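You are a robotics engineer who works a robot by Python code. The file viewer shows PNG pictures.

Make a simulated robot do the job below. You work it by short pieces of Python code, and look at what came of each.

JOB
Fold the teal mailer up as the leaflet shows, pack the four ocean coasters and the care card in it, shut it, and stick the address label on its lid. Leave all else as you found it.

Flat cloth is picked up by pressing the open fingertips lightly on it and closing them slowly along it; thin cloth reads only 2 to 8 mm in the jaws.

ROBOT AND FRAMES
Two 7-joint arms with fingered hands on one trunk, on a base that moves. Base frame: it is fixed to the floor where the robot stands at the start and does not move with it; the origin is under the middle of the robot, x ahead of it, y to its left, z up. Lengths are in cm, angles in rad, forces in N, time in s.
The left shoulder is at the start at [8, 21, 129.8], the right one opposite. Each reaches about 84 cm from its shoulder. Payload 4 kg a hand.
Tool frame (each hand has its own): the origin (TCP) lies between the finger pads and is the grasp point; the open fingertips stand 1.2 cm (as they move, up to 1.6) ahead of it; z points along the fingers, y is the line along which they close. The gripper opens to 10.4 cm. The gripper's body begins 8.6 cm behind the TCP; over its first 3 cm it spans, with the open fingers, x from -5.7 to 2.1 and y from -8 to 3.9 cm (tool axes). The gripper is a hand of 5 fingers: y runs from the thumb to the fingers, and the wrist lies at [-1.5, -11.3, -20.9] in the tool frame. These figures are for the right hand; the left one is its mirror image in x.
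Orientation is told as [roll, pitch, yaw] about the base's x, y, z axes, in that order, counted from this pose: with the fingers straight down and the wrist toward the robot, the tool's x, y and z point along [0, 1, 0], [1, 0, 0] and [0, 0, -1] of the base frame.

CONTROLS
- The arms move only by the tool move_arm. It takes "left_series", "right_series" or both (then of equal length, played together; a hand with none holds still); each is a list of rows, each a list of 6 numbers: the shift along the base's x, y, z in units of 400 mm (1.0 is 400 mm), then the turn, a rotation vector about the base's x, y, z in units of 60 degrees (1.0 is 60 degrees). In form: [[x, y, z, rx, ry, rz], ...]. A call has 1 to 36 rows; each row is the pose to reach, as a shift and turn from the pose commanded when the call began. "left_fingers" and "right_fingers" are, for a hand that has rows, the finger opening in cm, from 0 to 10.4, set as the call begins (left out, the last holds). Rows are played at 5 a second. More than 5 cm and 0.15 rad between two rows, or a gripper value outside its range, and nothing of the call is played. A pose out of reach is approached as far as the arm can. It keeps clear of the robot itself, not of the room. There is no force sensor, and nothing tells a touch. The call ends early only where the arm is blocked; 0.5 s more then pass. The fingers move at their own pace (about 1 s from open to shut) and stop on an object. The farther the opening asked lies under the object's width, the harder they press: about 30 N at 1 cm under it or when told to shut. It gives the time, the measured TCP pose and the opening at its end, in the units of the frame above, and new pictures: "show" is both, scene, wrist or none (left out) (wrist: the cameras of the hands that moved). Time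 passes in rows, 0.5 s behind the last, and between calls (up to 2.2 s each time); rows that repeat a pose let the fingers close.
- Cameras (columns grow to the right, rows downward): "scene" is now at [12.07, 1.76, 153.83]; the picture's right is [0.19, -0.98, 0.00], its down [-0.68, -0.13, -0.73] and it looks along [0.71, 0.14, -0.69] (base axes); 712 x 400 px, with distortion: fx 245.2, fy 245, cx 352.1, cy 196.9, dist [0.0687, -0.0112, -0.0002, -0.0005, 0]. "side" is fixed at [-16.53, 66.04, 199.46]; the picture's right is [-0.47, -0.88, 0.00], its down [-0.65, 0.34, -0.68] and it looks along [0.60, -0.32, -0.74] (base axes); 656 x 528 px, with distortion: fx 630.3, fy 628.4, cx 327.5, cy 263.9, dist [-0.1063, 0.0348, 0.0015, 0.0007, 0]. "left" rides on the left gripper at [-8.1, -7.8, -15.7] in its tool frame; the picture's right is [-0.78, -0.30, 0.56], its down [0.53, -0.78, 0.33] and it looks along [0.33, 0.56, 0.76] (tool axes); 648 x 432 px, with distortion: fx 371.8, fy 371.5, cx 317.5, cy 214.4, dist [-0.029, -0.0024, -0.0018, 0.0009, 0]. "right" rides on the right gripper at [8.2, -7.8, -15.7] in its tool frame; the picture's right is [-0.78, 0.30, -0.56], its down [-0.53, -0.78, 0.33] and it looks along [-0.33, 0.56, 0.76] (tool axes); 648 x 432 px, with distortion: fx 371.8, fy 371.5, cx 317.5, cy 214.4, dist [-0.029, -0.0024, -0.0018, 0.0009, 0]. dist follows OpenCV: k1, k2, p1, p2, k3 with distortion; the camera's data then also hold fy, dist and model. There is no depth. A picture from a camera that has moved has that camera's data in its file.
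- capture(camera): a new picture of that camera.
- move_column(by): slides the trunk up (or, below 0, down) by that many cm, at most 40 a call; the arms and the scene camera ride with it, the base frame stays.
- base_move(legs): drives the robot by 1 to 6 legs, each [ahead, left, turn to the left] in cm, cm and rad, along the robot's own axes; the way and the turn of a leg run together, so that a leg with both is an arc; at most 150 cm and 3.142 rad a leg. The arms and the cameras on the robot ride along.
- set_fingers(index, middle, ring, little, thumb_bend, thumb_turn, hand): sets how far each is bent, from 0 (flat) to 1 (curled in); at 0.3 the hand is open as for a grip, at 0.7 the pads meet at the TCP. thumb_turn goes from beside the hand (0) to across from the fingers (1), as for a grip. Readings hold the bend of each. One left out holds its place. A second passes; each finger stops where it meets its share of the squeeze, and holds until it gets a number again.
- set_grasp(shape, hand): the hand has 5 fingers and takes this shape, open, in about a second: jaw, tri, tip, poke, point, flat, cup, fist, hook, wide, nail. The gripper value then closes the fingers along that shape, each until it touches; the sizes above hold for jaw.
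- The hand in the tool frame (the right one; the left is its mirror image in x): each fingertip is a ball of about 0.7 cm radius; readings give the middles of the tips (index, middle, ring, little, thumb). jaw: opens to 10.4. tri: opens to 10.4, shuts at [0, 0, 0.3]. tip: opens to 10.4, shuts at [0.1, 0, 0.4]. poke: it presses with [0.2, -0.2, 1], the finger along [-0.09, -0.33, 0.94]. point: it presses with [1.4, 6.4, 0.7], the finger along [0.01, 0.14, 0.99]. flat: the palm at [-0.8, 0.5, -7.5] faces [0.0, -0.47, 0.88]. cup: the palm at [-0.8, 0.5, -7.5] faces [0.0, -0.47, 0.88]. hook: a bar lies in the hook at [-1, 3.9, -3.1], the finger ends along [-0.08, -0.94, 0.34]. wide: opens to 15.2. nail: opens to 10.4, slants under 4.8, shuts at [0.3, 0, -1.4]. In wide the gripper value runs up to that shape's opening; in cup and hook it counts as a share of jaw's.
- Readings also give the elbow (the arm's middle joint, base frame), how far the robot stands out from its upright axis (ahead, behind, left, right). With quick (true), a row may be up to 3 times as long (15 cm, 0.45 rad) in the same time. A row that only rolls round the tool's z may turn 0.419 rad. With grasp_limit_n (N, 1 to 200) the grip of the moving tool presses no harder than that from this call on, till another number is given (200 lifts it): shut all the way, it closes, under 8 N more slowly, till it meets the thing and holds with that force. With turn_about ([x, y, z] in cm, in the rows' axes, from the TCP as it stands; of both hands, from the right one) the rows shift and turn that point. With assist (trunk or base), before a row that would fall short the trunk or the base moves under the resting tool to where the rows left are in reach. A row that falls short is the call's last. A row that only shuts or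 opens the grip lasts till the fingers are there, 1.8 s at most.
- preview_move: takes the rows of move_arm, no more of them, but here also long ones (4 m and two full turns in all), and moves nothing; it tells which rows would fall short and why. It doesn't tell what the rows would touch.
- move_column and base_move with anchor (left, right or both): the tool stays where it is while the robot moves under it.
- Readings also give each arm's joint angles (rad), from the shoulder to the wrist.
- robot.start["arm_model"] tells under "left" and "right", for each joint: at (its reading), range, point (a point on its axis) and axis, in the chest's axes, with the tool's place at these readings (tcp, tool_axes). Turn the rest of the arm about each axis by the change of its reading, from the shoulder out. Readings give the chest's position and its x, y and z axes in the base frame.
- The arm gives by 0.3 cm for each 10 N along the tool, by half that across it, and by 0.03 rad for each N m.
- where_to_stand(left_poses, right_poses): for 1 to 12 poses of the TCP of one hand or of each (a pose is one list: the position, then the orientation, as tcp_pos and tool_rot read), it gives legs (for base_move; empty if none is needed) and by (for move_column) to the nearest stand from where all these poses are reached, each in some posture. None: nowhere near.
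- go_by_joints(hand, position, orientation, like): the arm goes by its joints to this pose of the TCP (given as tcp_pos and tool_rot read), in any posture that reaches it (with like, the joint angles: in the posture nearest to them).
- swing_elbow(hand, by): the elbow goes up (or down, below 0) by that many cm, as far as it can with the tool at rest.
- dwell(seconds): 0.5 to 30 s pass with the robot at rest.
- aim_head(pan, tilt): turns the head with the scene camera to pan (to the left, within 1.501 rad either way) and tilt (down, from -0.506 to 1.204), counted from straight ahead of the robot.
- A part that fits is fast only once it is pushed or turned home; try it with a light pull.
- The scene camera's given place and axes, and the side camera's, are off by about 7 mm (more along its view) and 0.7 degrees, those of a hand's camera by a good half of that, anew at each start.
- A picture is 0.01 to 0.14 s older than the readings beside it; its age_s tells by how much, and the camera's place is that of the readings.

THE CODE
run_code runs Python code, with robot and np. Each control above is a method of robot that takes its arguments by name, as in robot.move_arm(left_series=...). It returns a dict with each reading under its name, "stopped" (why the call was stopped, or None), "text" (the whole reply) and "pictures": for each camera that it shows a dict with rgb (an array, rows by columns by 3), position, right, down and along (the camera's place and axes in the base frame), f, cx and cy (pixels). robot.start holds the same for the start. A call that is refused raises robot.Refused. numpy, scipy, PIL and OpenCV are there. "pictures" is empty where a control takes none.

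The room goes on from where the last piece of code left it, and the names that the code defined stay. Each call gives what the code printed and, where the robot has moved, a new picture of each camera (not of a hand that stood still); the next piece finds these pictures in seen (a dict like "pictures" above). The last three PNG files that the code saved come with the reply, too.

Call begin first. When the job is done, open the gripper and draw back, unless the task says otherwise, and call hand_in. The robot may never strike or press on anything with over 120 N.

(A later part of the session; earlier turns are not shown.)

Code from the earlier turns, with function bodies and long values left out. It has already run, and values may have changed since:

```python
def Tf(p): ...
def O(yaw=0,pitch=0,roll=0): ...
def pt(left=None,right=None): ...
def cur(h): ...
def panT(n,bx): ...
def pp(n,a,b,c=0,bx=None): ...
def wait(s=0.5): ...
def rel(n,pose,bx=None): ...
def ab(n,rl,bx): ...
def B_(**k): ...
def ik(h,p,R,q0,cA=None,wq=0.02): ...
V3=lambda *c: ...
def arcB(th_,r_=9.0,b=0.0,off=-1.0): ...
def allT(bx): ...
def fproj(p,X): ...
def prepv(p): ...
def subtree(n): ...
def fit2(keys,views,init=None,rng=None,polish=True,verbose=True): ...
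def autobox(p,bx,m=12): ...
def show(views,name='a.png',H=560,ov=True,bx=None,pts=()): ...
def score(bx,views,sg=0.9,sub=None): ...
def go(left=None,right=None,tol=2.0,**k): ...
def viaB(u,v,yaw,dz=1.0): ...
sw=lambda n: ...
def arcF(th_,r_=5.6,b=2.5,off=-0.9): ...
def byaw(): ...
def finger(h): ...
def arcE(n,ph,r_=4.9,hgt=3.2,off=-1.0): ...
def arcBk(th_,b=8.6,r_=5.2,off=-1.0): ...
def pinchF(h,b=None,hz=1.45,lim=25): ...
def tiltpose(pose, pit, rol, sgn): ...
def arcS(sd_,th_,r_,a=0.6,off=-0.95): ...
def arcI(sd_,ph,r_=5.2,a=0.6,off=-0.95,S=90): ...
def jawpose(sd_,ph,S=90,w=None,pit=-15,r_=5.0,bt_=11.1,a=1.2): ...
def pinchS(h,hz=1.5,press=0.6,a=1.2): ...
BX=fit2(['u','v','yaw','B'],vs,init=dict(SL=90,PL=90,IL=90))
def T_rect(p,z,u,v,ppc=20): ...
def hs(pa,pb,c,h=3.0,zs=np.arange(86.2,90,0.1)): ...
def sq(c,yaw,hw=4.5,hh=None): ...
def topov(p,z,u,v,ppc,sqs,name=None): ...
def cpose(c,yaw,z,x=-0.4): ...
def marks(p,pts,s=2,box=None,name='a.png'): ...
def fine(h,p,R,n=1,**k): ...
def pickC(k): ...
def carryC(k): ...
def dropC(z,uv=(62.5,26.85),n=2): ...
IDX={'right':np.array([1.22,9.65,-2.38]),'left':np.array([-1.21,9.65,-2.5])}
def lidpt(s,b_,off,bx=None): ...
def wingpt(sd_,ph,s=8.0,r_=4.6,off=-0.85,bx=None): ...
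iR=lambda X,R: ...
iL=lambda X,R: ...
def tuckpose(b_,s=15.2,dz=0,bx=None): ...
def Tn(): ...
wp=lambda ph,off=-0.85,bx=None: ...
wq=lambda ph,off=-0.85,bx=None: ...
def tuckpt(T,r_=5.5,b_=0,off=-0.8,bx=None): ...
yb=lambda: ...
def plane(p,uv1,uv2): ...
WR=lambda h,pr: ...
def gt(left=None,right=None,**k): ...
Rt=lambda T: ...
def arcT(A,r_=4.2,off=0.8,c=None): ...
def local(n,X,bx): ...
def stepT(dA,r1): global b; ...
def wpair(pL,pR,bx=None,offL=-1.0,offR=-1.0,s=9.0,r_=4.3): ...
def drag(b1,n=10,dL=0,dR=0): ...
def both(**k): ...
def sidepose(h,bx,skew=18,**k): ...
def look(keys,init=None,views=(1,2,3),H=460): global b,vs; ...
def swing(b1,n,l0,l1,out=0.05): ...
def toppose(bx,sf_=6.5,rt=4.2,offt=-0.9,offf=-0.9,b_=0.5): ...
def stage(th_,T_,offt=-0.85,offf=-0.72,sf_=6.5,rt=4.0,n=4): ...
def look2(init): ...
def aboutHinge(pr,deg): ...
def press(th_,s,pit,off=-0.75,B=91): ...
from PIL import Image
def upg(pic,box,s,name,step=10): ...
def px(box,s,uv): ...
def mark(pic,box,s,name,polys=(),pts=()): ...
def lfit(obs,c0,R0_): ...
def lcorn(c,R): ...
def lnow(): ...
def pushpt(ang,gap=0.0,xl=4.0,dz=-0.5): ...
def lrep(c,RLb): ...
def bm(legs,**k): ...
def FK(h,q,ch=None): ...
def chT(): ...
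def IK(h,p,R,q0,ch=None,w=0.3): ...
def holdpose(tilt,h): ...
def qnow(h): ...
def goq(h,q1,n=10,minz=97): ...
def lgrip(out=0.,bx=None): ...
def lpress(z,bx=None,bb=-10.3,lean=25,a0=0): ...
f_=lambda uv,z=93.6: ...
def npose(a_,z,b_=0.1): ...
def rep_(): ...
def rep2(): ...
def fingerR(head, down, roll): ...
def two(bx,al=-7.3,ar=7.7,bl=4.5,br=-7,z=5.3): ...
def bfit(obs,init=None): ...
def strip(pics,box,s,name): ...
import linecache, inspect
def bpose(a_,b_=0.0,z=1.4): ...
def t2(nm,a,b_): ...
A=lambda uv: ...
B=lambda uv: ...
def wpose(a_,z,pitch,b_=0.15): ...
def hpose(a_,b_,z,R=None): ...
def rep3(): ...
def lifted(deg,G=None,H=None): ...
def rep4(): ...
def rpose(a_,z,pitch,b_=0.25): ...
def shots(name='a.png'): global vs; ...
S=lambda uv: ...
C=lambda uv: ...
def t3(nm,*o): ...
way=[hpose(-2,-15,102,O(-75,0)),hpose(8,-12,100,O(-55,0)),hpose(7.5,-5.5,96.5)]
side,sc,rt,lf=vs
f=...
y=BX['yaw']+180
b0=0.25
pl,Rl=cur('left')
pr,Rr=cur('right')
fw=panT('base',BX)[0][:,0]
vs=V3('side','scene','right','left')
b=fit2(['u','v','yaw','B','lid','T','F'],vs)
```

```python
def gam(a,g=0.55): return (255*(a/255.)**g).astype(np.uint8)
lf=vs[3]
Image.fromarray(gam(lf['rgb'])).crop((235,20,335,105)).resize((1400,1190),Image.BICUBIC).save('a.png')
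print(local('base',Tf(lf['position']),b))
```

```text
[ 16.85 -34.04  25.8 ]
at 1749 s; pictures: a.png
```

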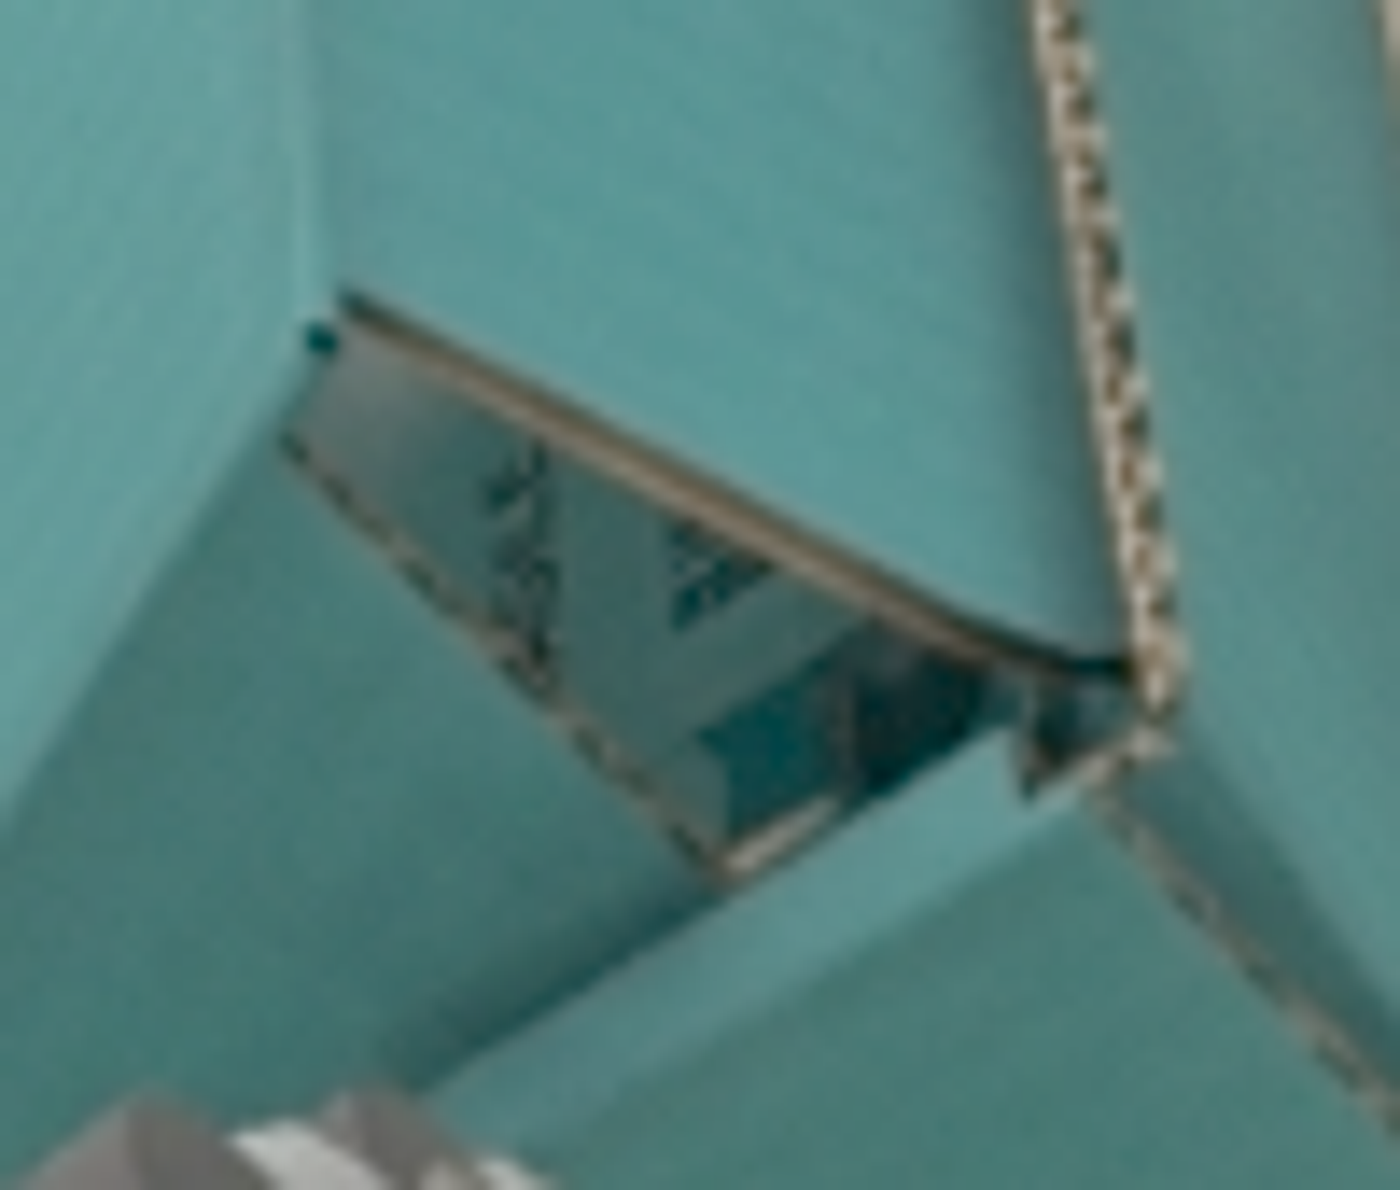

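```python
BX.update(b);BX.update(lid=75,F=84,T=78)
b=fit2(['u','v','yaw','B','lid','T','F'],vs);BX.update(b)
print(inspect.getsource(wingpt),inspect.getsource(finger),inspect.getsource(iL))
finger('right');r=wait(1.0);print(r['right_fingertips'],r['left_fingertips'][0])
show([vs[0],vs[2],vs[3]],bx=b,H=460)
```

```text
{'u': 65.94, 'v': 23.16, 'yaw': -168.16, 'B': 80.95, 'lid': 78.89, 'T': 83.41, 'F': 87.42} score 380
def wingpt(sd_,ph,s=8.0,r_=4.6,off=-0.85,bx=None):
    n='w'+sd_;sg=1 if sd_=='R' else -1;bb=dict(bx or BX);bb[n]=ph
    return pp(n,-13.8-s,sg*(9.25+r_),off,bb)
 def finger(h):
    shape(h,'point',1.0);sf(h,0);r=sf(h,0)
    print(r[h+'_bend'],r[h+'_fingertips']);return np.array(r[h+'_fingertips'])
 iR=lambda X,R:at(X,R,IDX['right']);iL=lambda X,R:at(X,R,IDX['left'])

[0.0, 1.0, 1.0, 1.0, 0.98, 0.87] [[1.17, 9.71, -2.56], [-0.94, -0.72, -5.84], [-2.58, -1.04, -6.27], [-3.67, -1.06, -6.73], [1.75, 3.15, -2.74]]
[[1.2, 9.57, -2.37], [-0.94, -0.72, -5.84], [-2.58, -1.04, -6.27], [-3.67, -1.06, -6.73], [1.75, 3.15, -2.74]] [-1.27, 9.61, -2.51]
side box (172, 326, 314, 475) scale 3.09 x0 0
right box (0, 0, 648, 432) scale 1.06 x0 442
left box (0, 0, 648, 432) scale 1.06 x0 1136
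at 1755 s; pictures: scene, right, side, a.png
```

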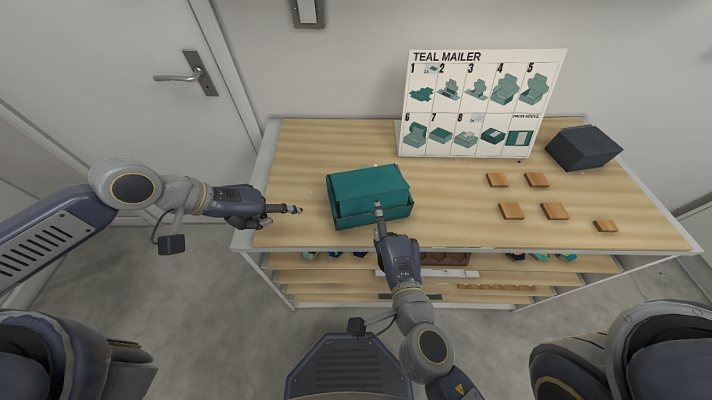

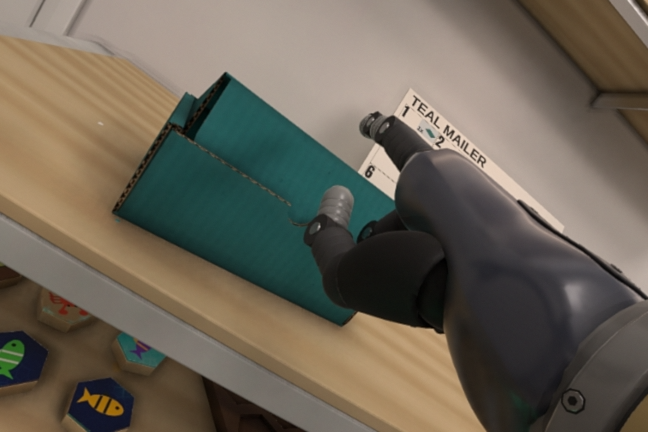

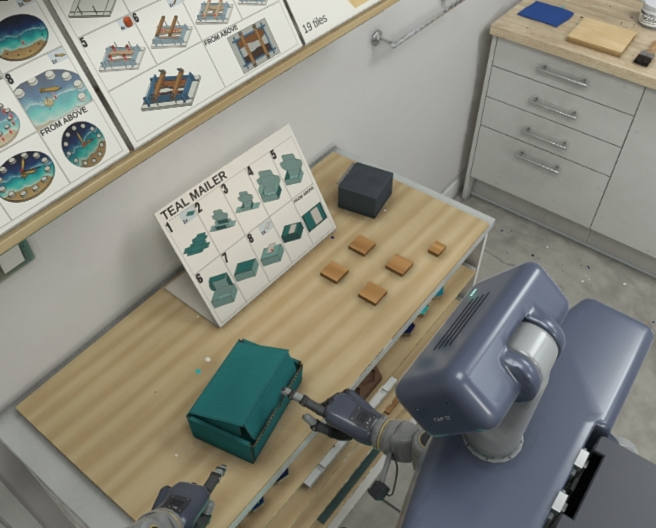

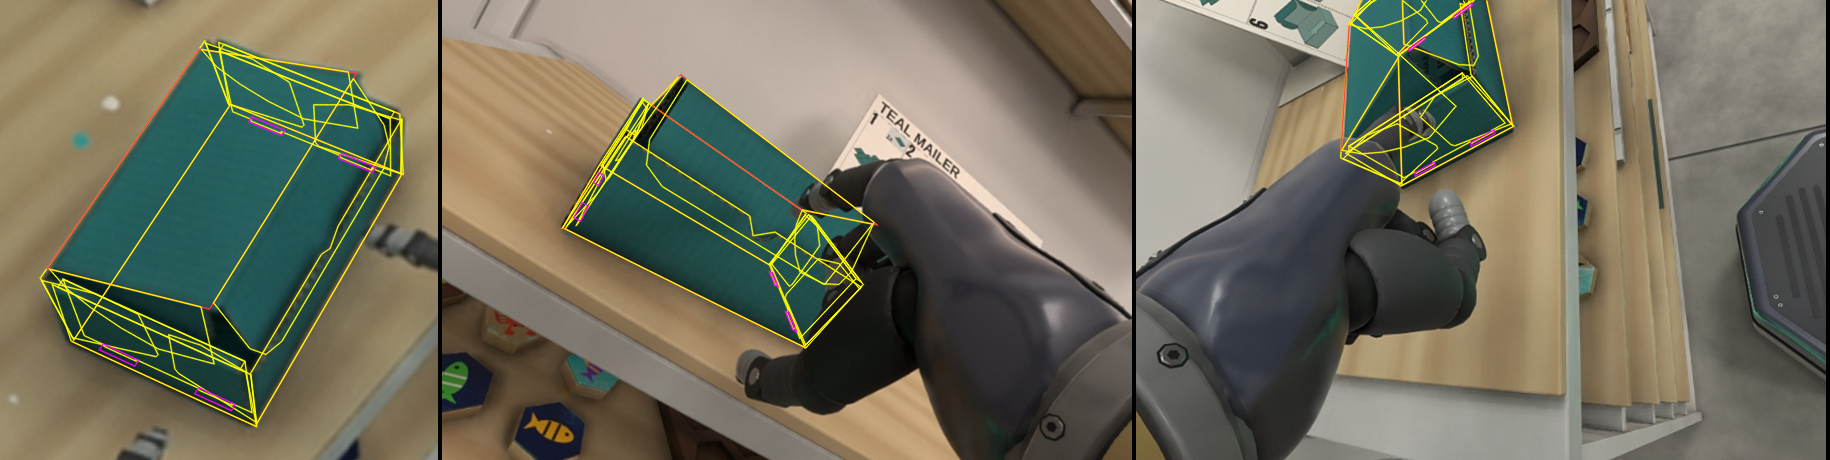

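```python
IDX['left']=np.array([-1.22,9.61,-2.45]);IDX['right']=np.array([1.2,9.6,-2.4])
def wp(bx,bb=10.15,s=10.3,r_=2.0):
    y=bx['yaw']+180
    return iL(pp('lid',-13.8-s,-bb,r_,bx),O(-85+y,-6)),iR(pp('lid',-13.8-s,bb,r_,bx),O(75+y,-6))
l0,r0=wp(BX,11.5);print(local('base',l0[0]+l0[1]@IDX['left'],BX),local('base',r0[0]+r0[1]@IDX['right'],BX))
pr,Rr=cur('right')
Rw_=[(pr+[-1,-8,4],O(25,-30)),iR(pp('base',9,15,13),O(55,-15)),wp(BX,15)[1],r0]
Lw=[cur('left'),cur('left'),wp(BX,15)[0],l0]
up_=[wp(B_(lid=t)) for t in(65,55)]
print(pt(left=Lw+[x[0] for x in up_],right=Rw_+[x[1] for x in up_])['text'][:10])
```

```text
[  2.54 -11.5    8.68] [ 2.54 11.5   8.68]
every row is in reach
left fingertips at the last pose, as now bent (base frame): [[42.6, 56.8, 99.1], [37.1, 66.0, 101.2], [37.9, 67.3, 101.7], [38.8, 68.2, 102.1], [38.0, 61.7, 99.1]]
right fingertips at the last pose, as now bent (base frame): [[54.8, 40.8, 99.0], [60.9, 31.8, 101.3], [62.4, 32.1, 101.7], [63.5, 32.5, 102.2], [56.8, 34.6, 98.6]]
every row
at 1755 s; pictures: scene, side
```

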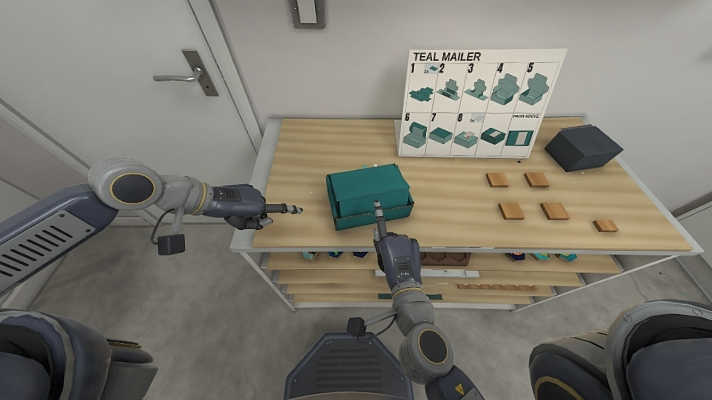

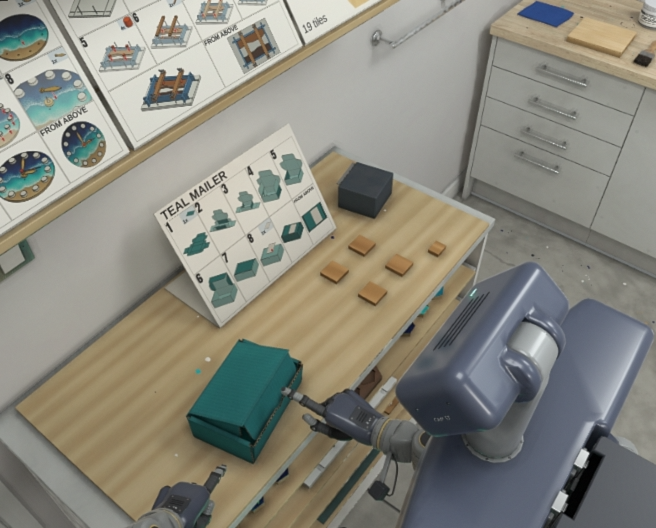

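```python
gt(left=Lw,right=Rw_,step=2.0,quiet=True)
look(['u','v','yaw','B','lid','T','F'],views=(1,2,3))
Image.fromarray(np.hstack([gam(vs[2]['rgb'],0.7),gam(vs[3]['rgb'],0.7)])).resize((1944,648),Image.BICUBIC).save('b.png')
```

```text
{'u': 66.16, 'v': 23.04, 'yaw': -167.96, 'B': 83.29, 'lid': 77.05, 'T': 86.78, 'F': 88.74} score 401
scene box (314, 150, 425, 242) scale 5.00 x0 0
right box (0, 0, 648, 432) scale 1.06 x0 559
left box (0, 0, 648, 432) scale 1.06 x0 1253
left [[-24.05, -11.66, 1.86], [-23.62, -22.43, -0.53], [-24.55, -18.38, 1.91]]
right [[-23.95, 11.21, 2.15], [-25.43, 22.0, 0.15], [-25.94, 17.27, 3.18]]
at 1762 s; pictures: scene, right, left, side, a.png, b.png
```

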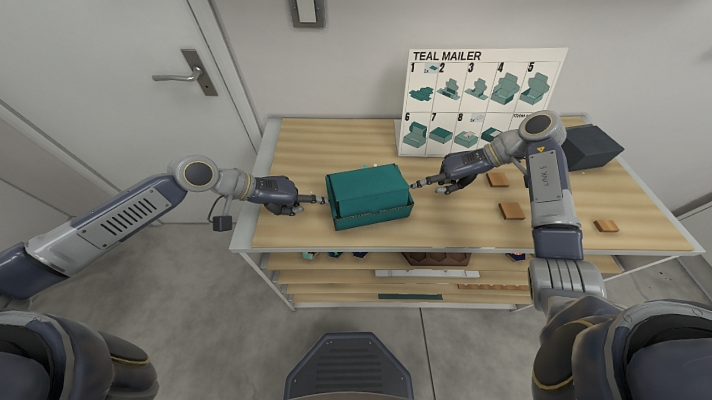

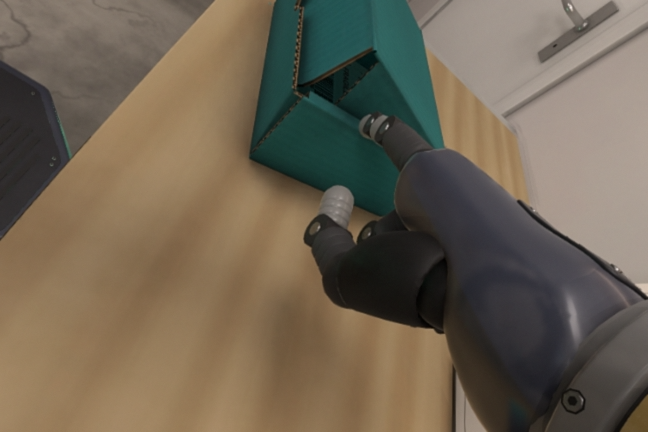

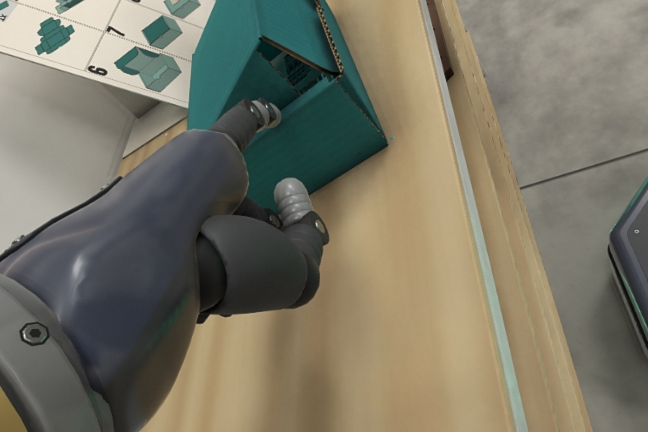

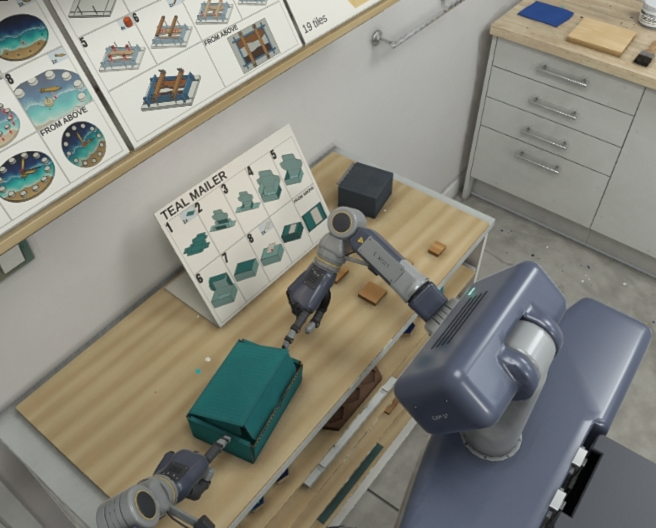

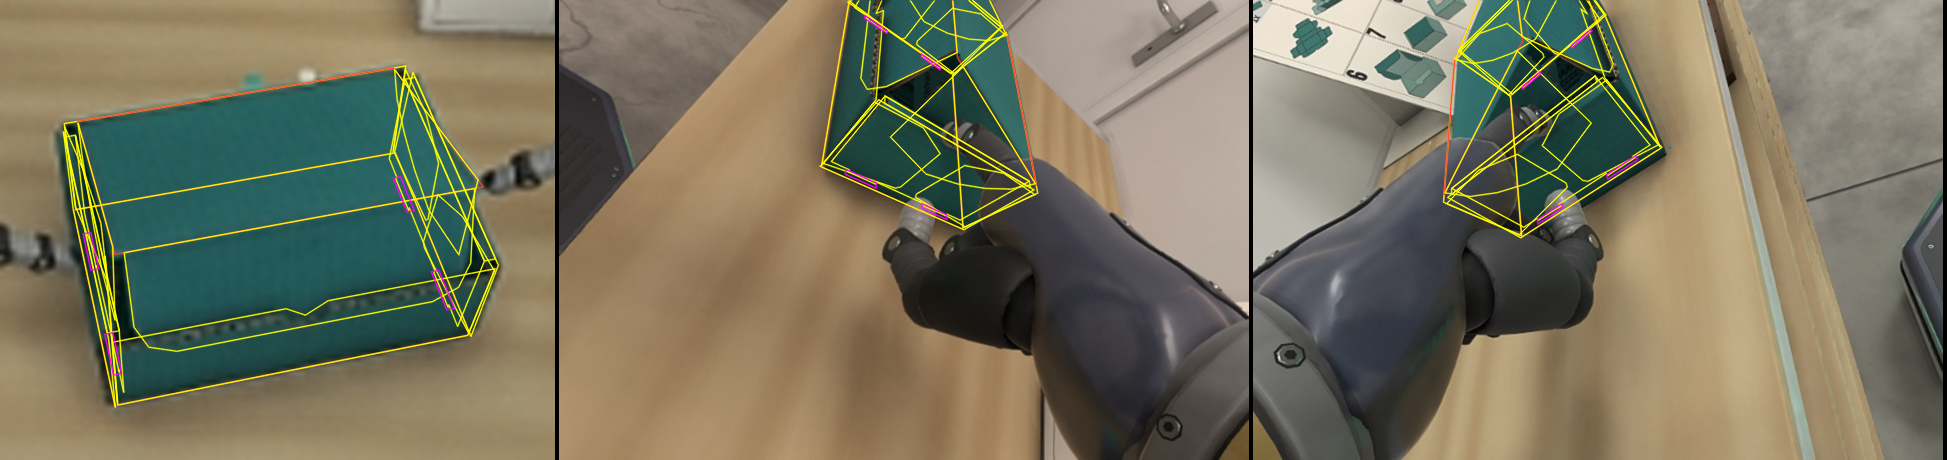

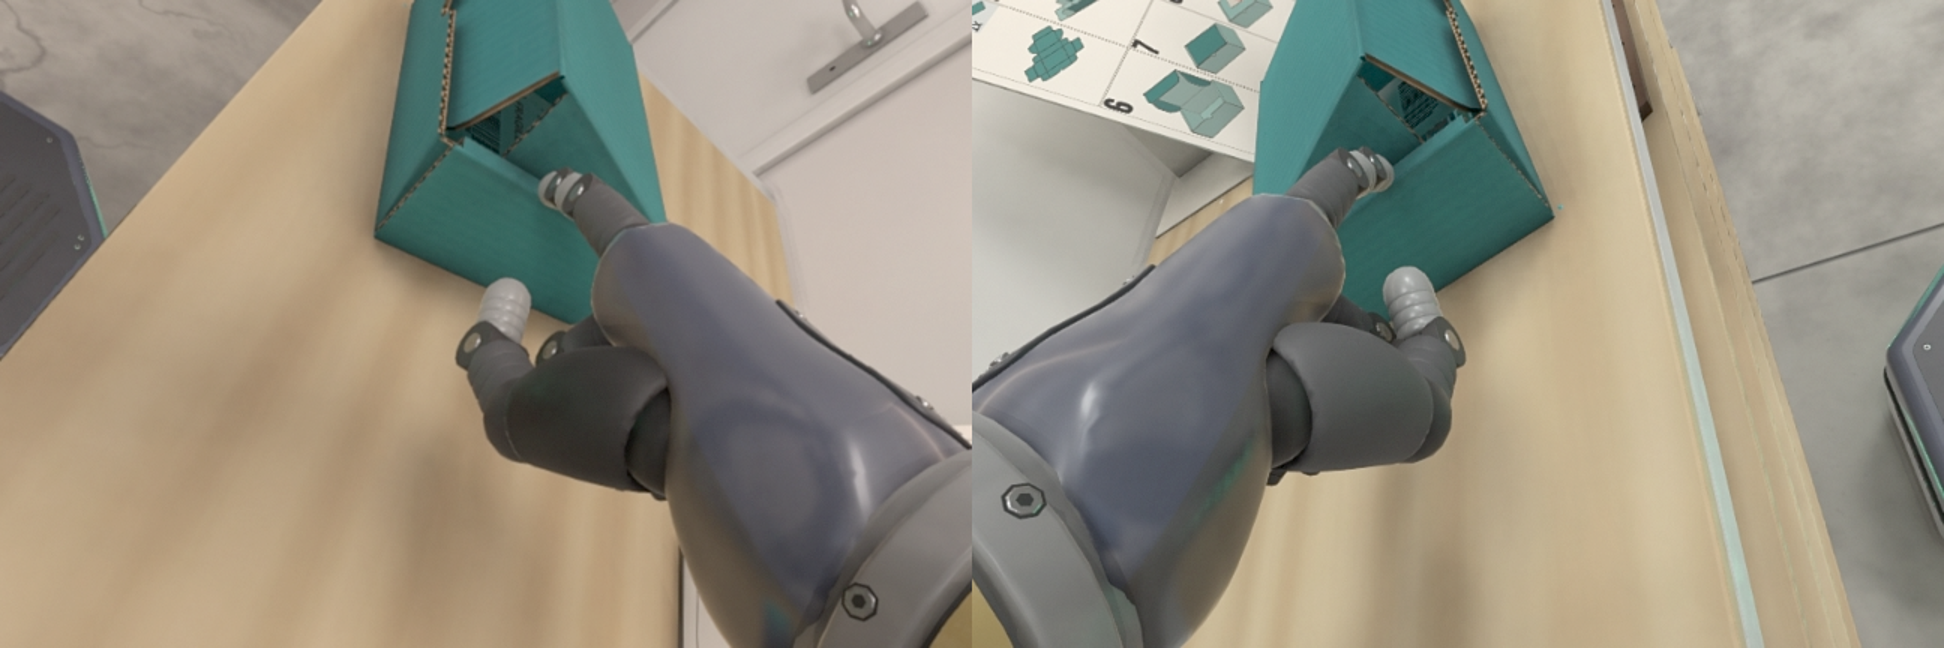

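```python
Image.fromarray(np.hstack([np.array(Image.fromarray(gam(vs[2]['rgb'],0.5)).crop((300,40,390,120)).resize((990,880),Image.BICUBIC)),np.array(Image.fromarray(gam(vs[3]['rgb'],0.5)).crop((250,30,340,110)).resize((990,880),Image.BICUBIC))])).save('a.png')
import os,glob
print(sorted(glob.glob('*.png'),key=os.path.getmtime))
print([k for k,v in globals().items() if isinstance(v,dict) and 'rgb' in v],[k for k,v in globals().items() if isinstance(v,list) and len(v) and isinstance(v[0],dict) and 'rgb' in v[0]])
```

```text
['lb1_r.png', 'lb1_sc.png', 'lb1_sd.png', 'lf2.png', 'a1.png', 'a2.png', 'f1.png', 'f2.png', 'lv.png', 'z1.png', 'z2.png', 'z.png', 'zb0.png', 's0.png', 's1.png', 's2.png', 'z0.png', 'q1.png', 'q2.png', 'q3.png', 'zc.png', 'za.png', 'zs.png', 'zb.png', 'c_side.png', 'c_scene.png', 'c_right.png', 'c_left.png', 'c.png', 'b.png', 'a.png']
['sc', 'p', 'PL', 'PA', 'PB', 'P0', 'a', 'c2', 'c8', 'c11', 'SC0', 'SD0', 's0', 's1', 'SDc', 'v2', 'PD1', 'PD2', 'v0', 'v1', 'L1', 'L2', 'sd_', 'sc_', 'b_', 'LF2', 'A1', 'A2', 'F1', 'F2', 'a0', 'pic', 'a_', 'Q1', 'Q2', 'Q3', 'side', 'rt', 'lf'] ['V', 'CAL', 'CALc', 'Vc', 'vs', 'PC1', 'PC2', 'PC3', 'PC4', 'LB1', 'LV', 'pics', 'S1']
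at 1762 s; pictures: a.png
```

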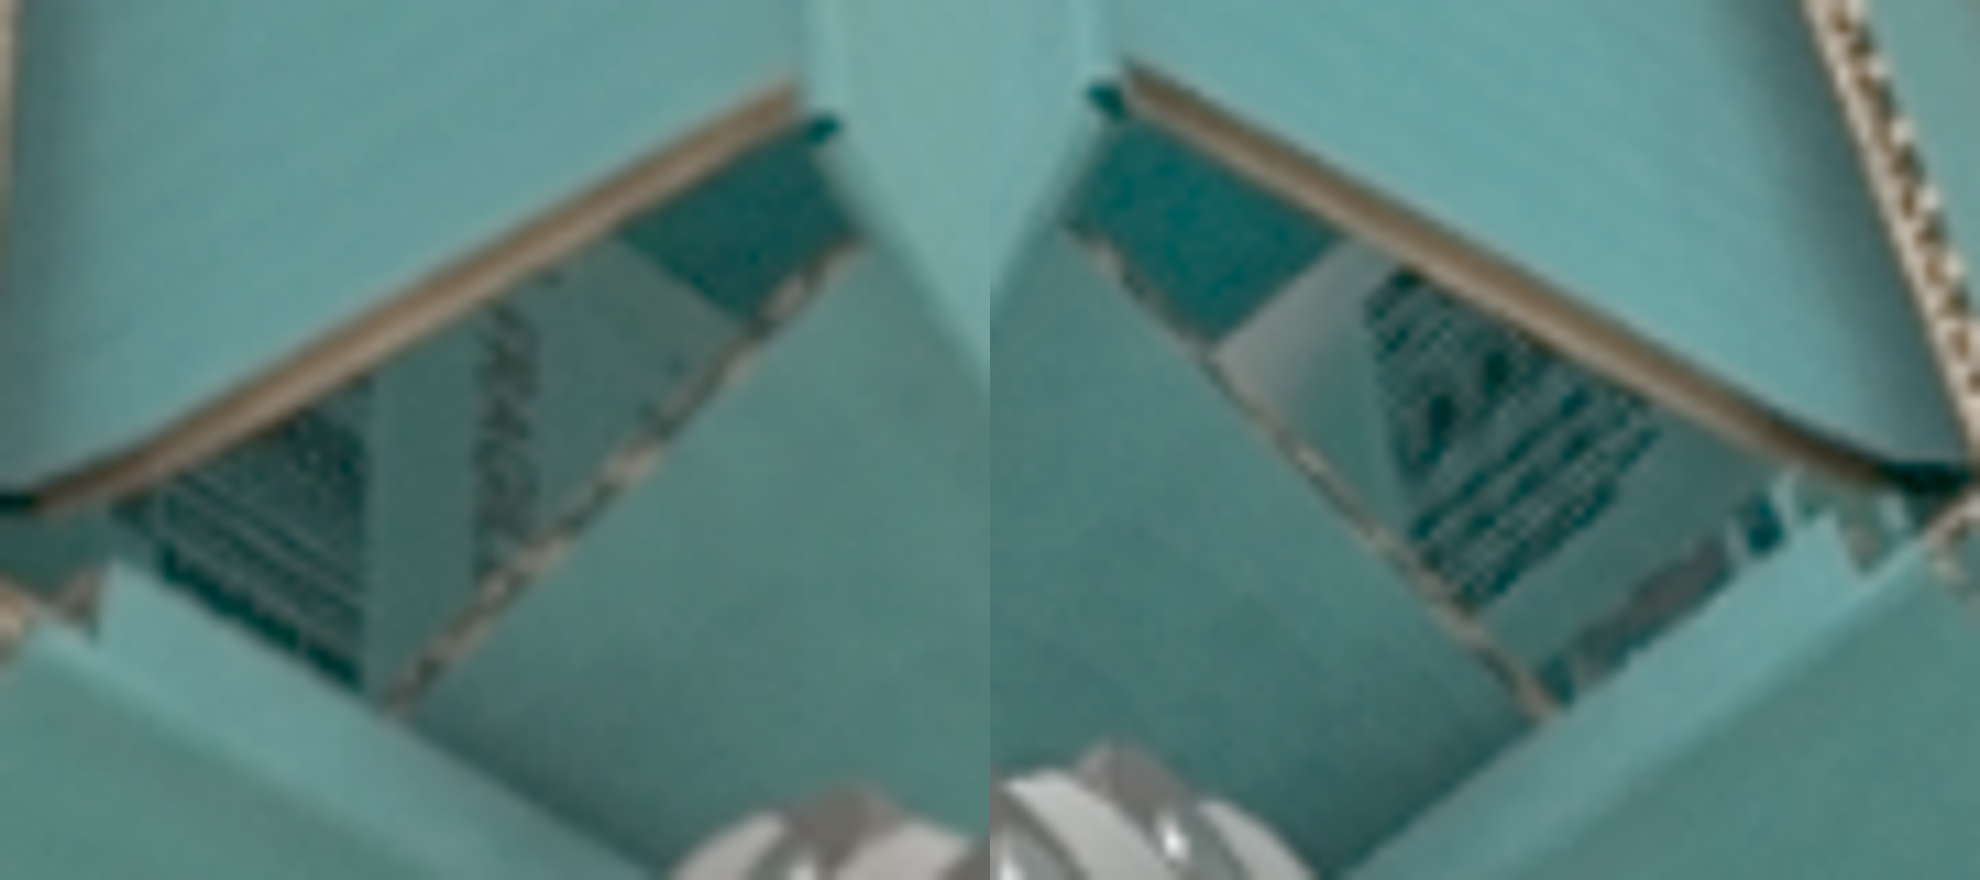

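```python
BX.update(b);BX.update(u=66.05,v=23.12,B=82,lid=78.3)
seq=[wp(BX,x) for x in(11,10.5,10.1)]
gt(left=[x[0] for x in seq],right=[x[1] for x in seq],step=0.2,quiet=True)
rep4()
seq=[wp(B_(lid=t),10.08) for t in np.linspace(78.3,58,8)[1:]]
gt(left=[x[0] for x in seq],right=[x[1] for x in seq],step=0.6,quiet=True)
rep4()
look(['u','v','yaw','B','lid','T','F'],init=dict(lid=58,T=75),views=(0,2,3))
```

```text
R [ 2.54 10.06  8.42] err [-0.12 -0.07 -0.16] | L [  2.64 -10.15   8.35] err [ 0.13  0.03 -0.13]
    [1.2, 9.57, -2.37] [-1.08, 9.53, -2.31]
R [ 1.48  9.97 12.07] err [ 0.   -0.09 -0.11] | L [  1.89 -10.4   12.12] err [-0.02 -0.27 -0.12]
    [1.26, 9.61, -2.46] [-1.66, 9.53, -2.58]
{'u': 65.85, 'v': 22.89, 'yaw': -169.04, 'B': 84.48, 'lid': 57.66, 'T': 76.25, 'F': 92.87} score 412
side box (175, 323, 315, 474) scale 3.05 x0 0
right box (0, 0, 648, 432) scale 1.06 x0 430
left box (0, 0, 648, 432) scale 1.06 x0 1124
left [[-24.19, -10.55, 1.67], [-24.32, -21.3, -0.8], [-24.39, -17.22, 1.76]]
right [[-23.53, 9.81, 1.23], [-25.32, 20.65, -0.28], [-24.92, 15.95, 2.81]]
at 1766 s; pictures: scene, right, left, side, a.png
```

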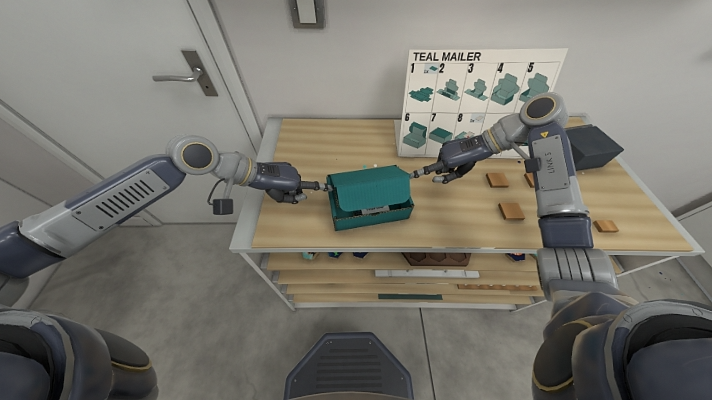

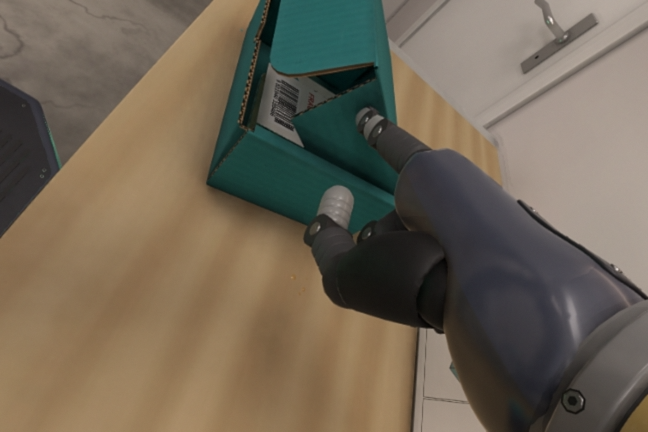

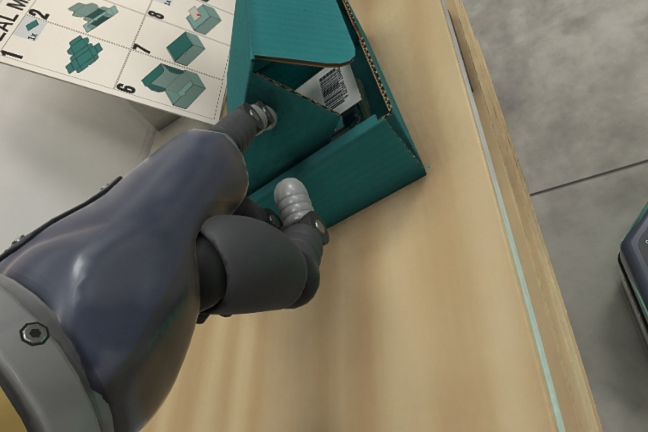

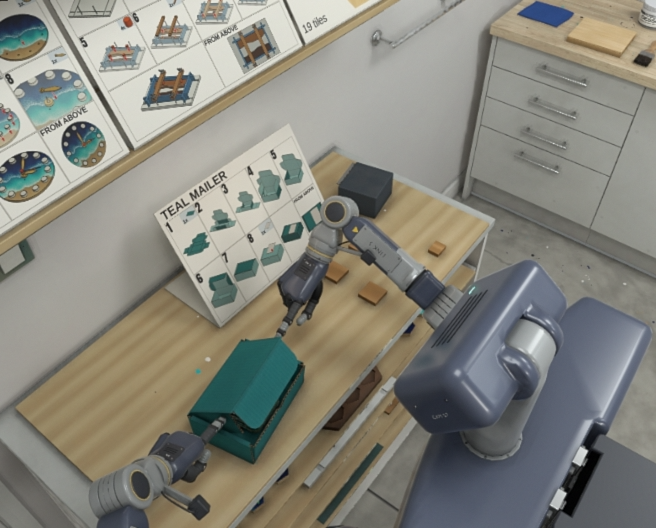

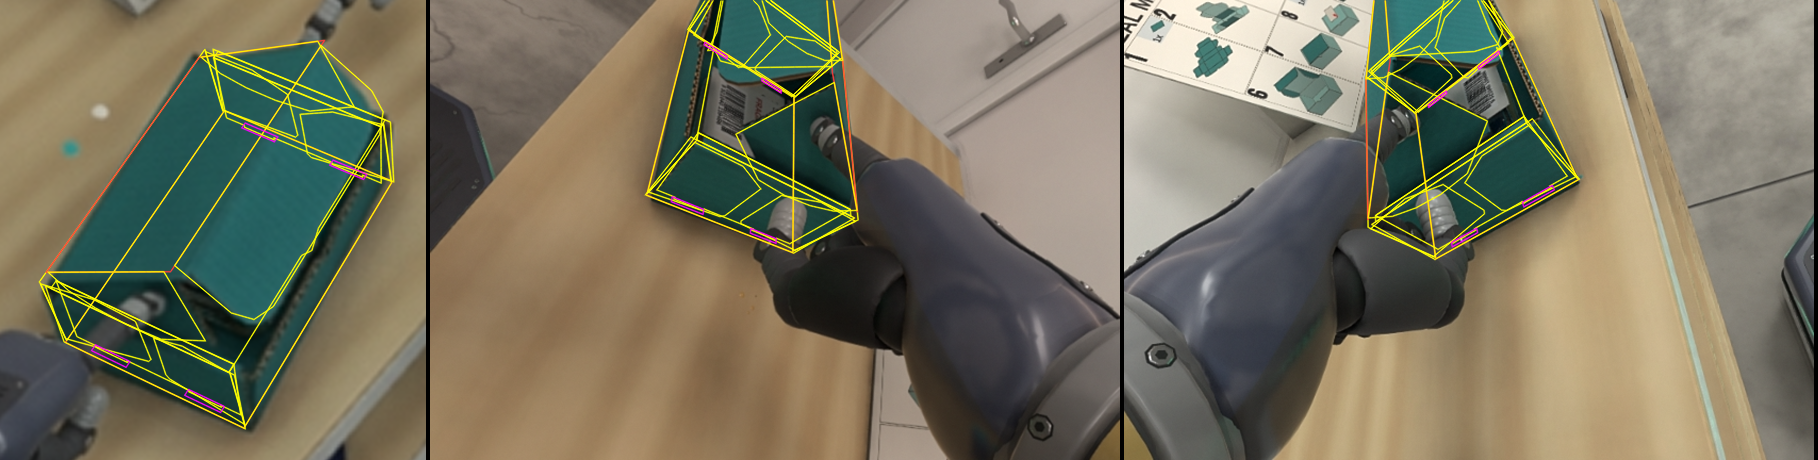

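```python
BX.update(T=76,F=85)
seq=[wp(B_(lid=t),10.08) for t in np.linspace(58,14,14)[1:]]
gt(left=[x[0] for x in seq],right=[x[1] for x in seq],step=0.7,quiet=True)
seq=[wp(B_(lid=14),x) for x in (10.6,11.3,12.2,14,18)]
gt(left=[x[0] for x in seq],right=[x[1] for x in seq],step=0.5,quiet=True)
wait(1.0)
look(['u','v','yaw','B','lid','T','F','wL','wR'],init=dict(lid=12,T=75,wL=60,wR=70),views=(0,1,3))
```

```text
{'u': 66.22, 'v': 22.46, 'yaw': -171.13, 'B': 80.9, 'lid': 15.38, 'T': 79.66, 'F': 87.16, 'wL': 61.89, 'wR': 71.08} score 328
side box (169, 288, 316, 472) scale 2.50 x0 0
scene box (308, 119, 429, 241) scale 3.77 x0 372
left box (0, 0, 648, 432) scale 1.06 x0 832
left [[-24.38, -19.0, 3.02], [-26.4, -29.75, 2.3], [-24.59, -25.62, 3.99]]
right [[-24.26, 16.92, 1.14], [-26.37, 27.75, 1.01], [-23.9, 23.1, 3.05]]
at 1777 s; pictures: scene, right, left, side, a.png
```

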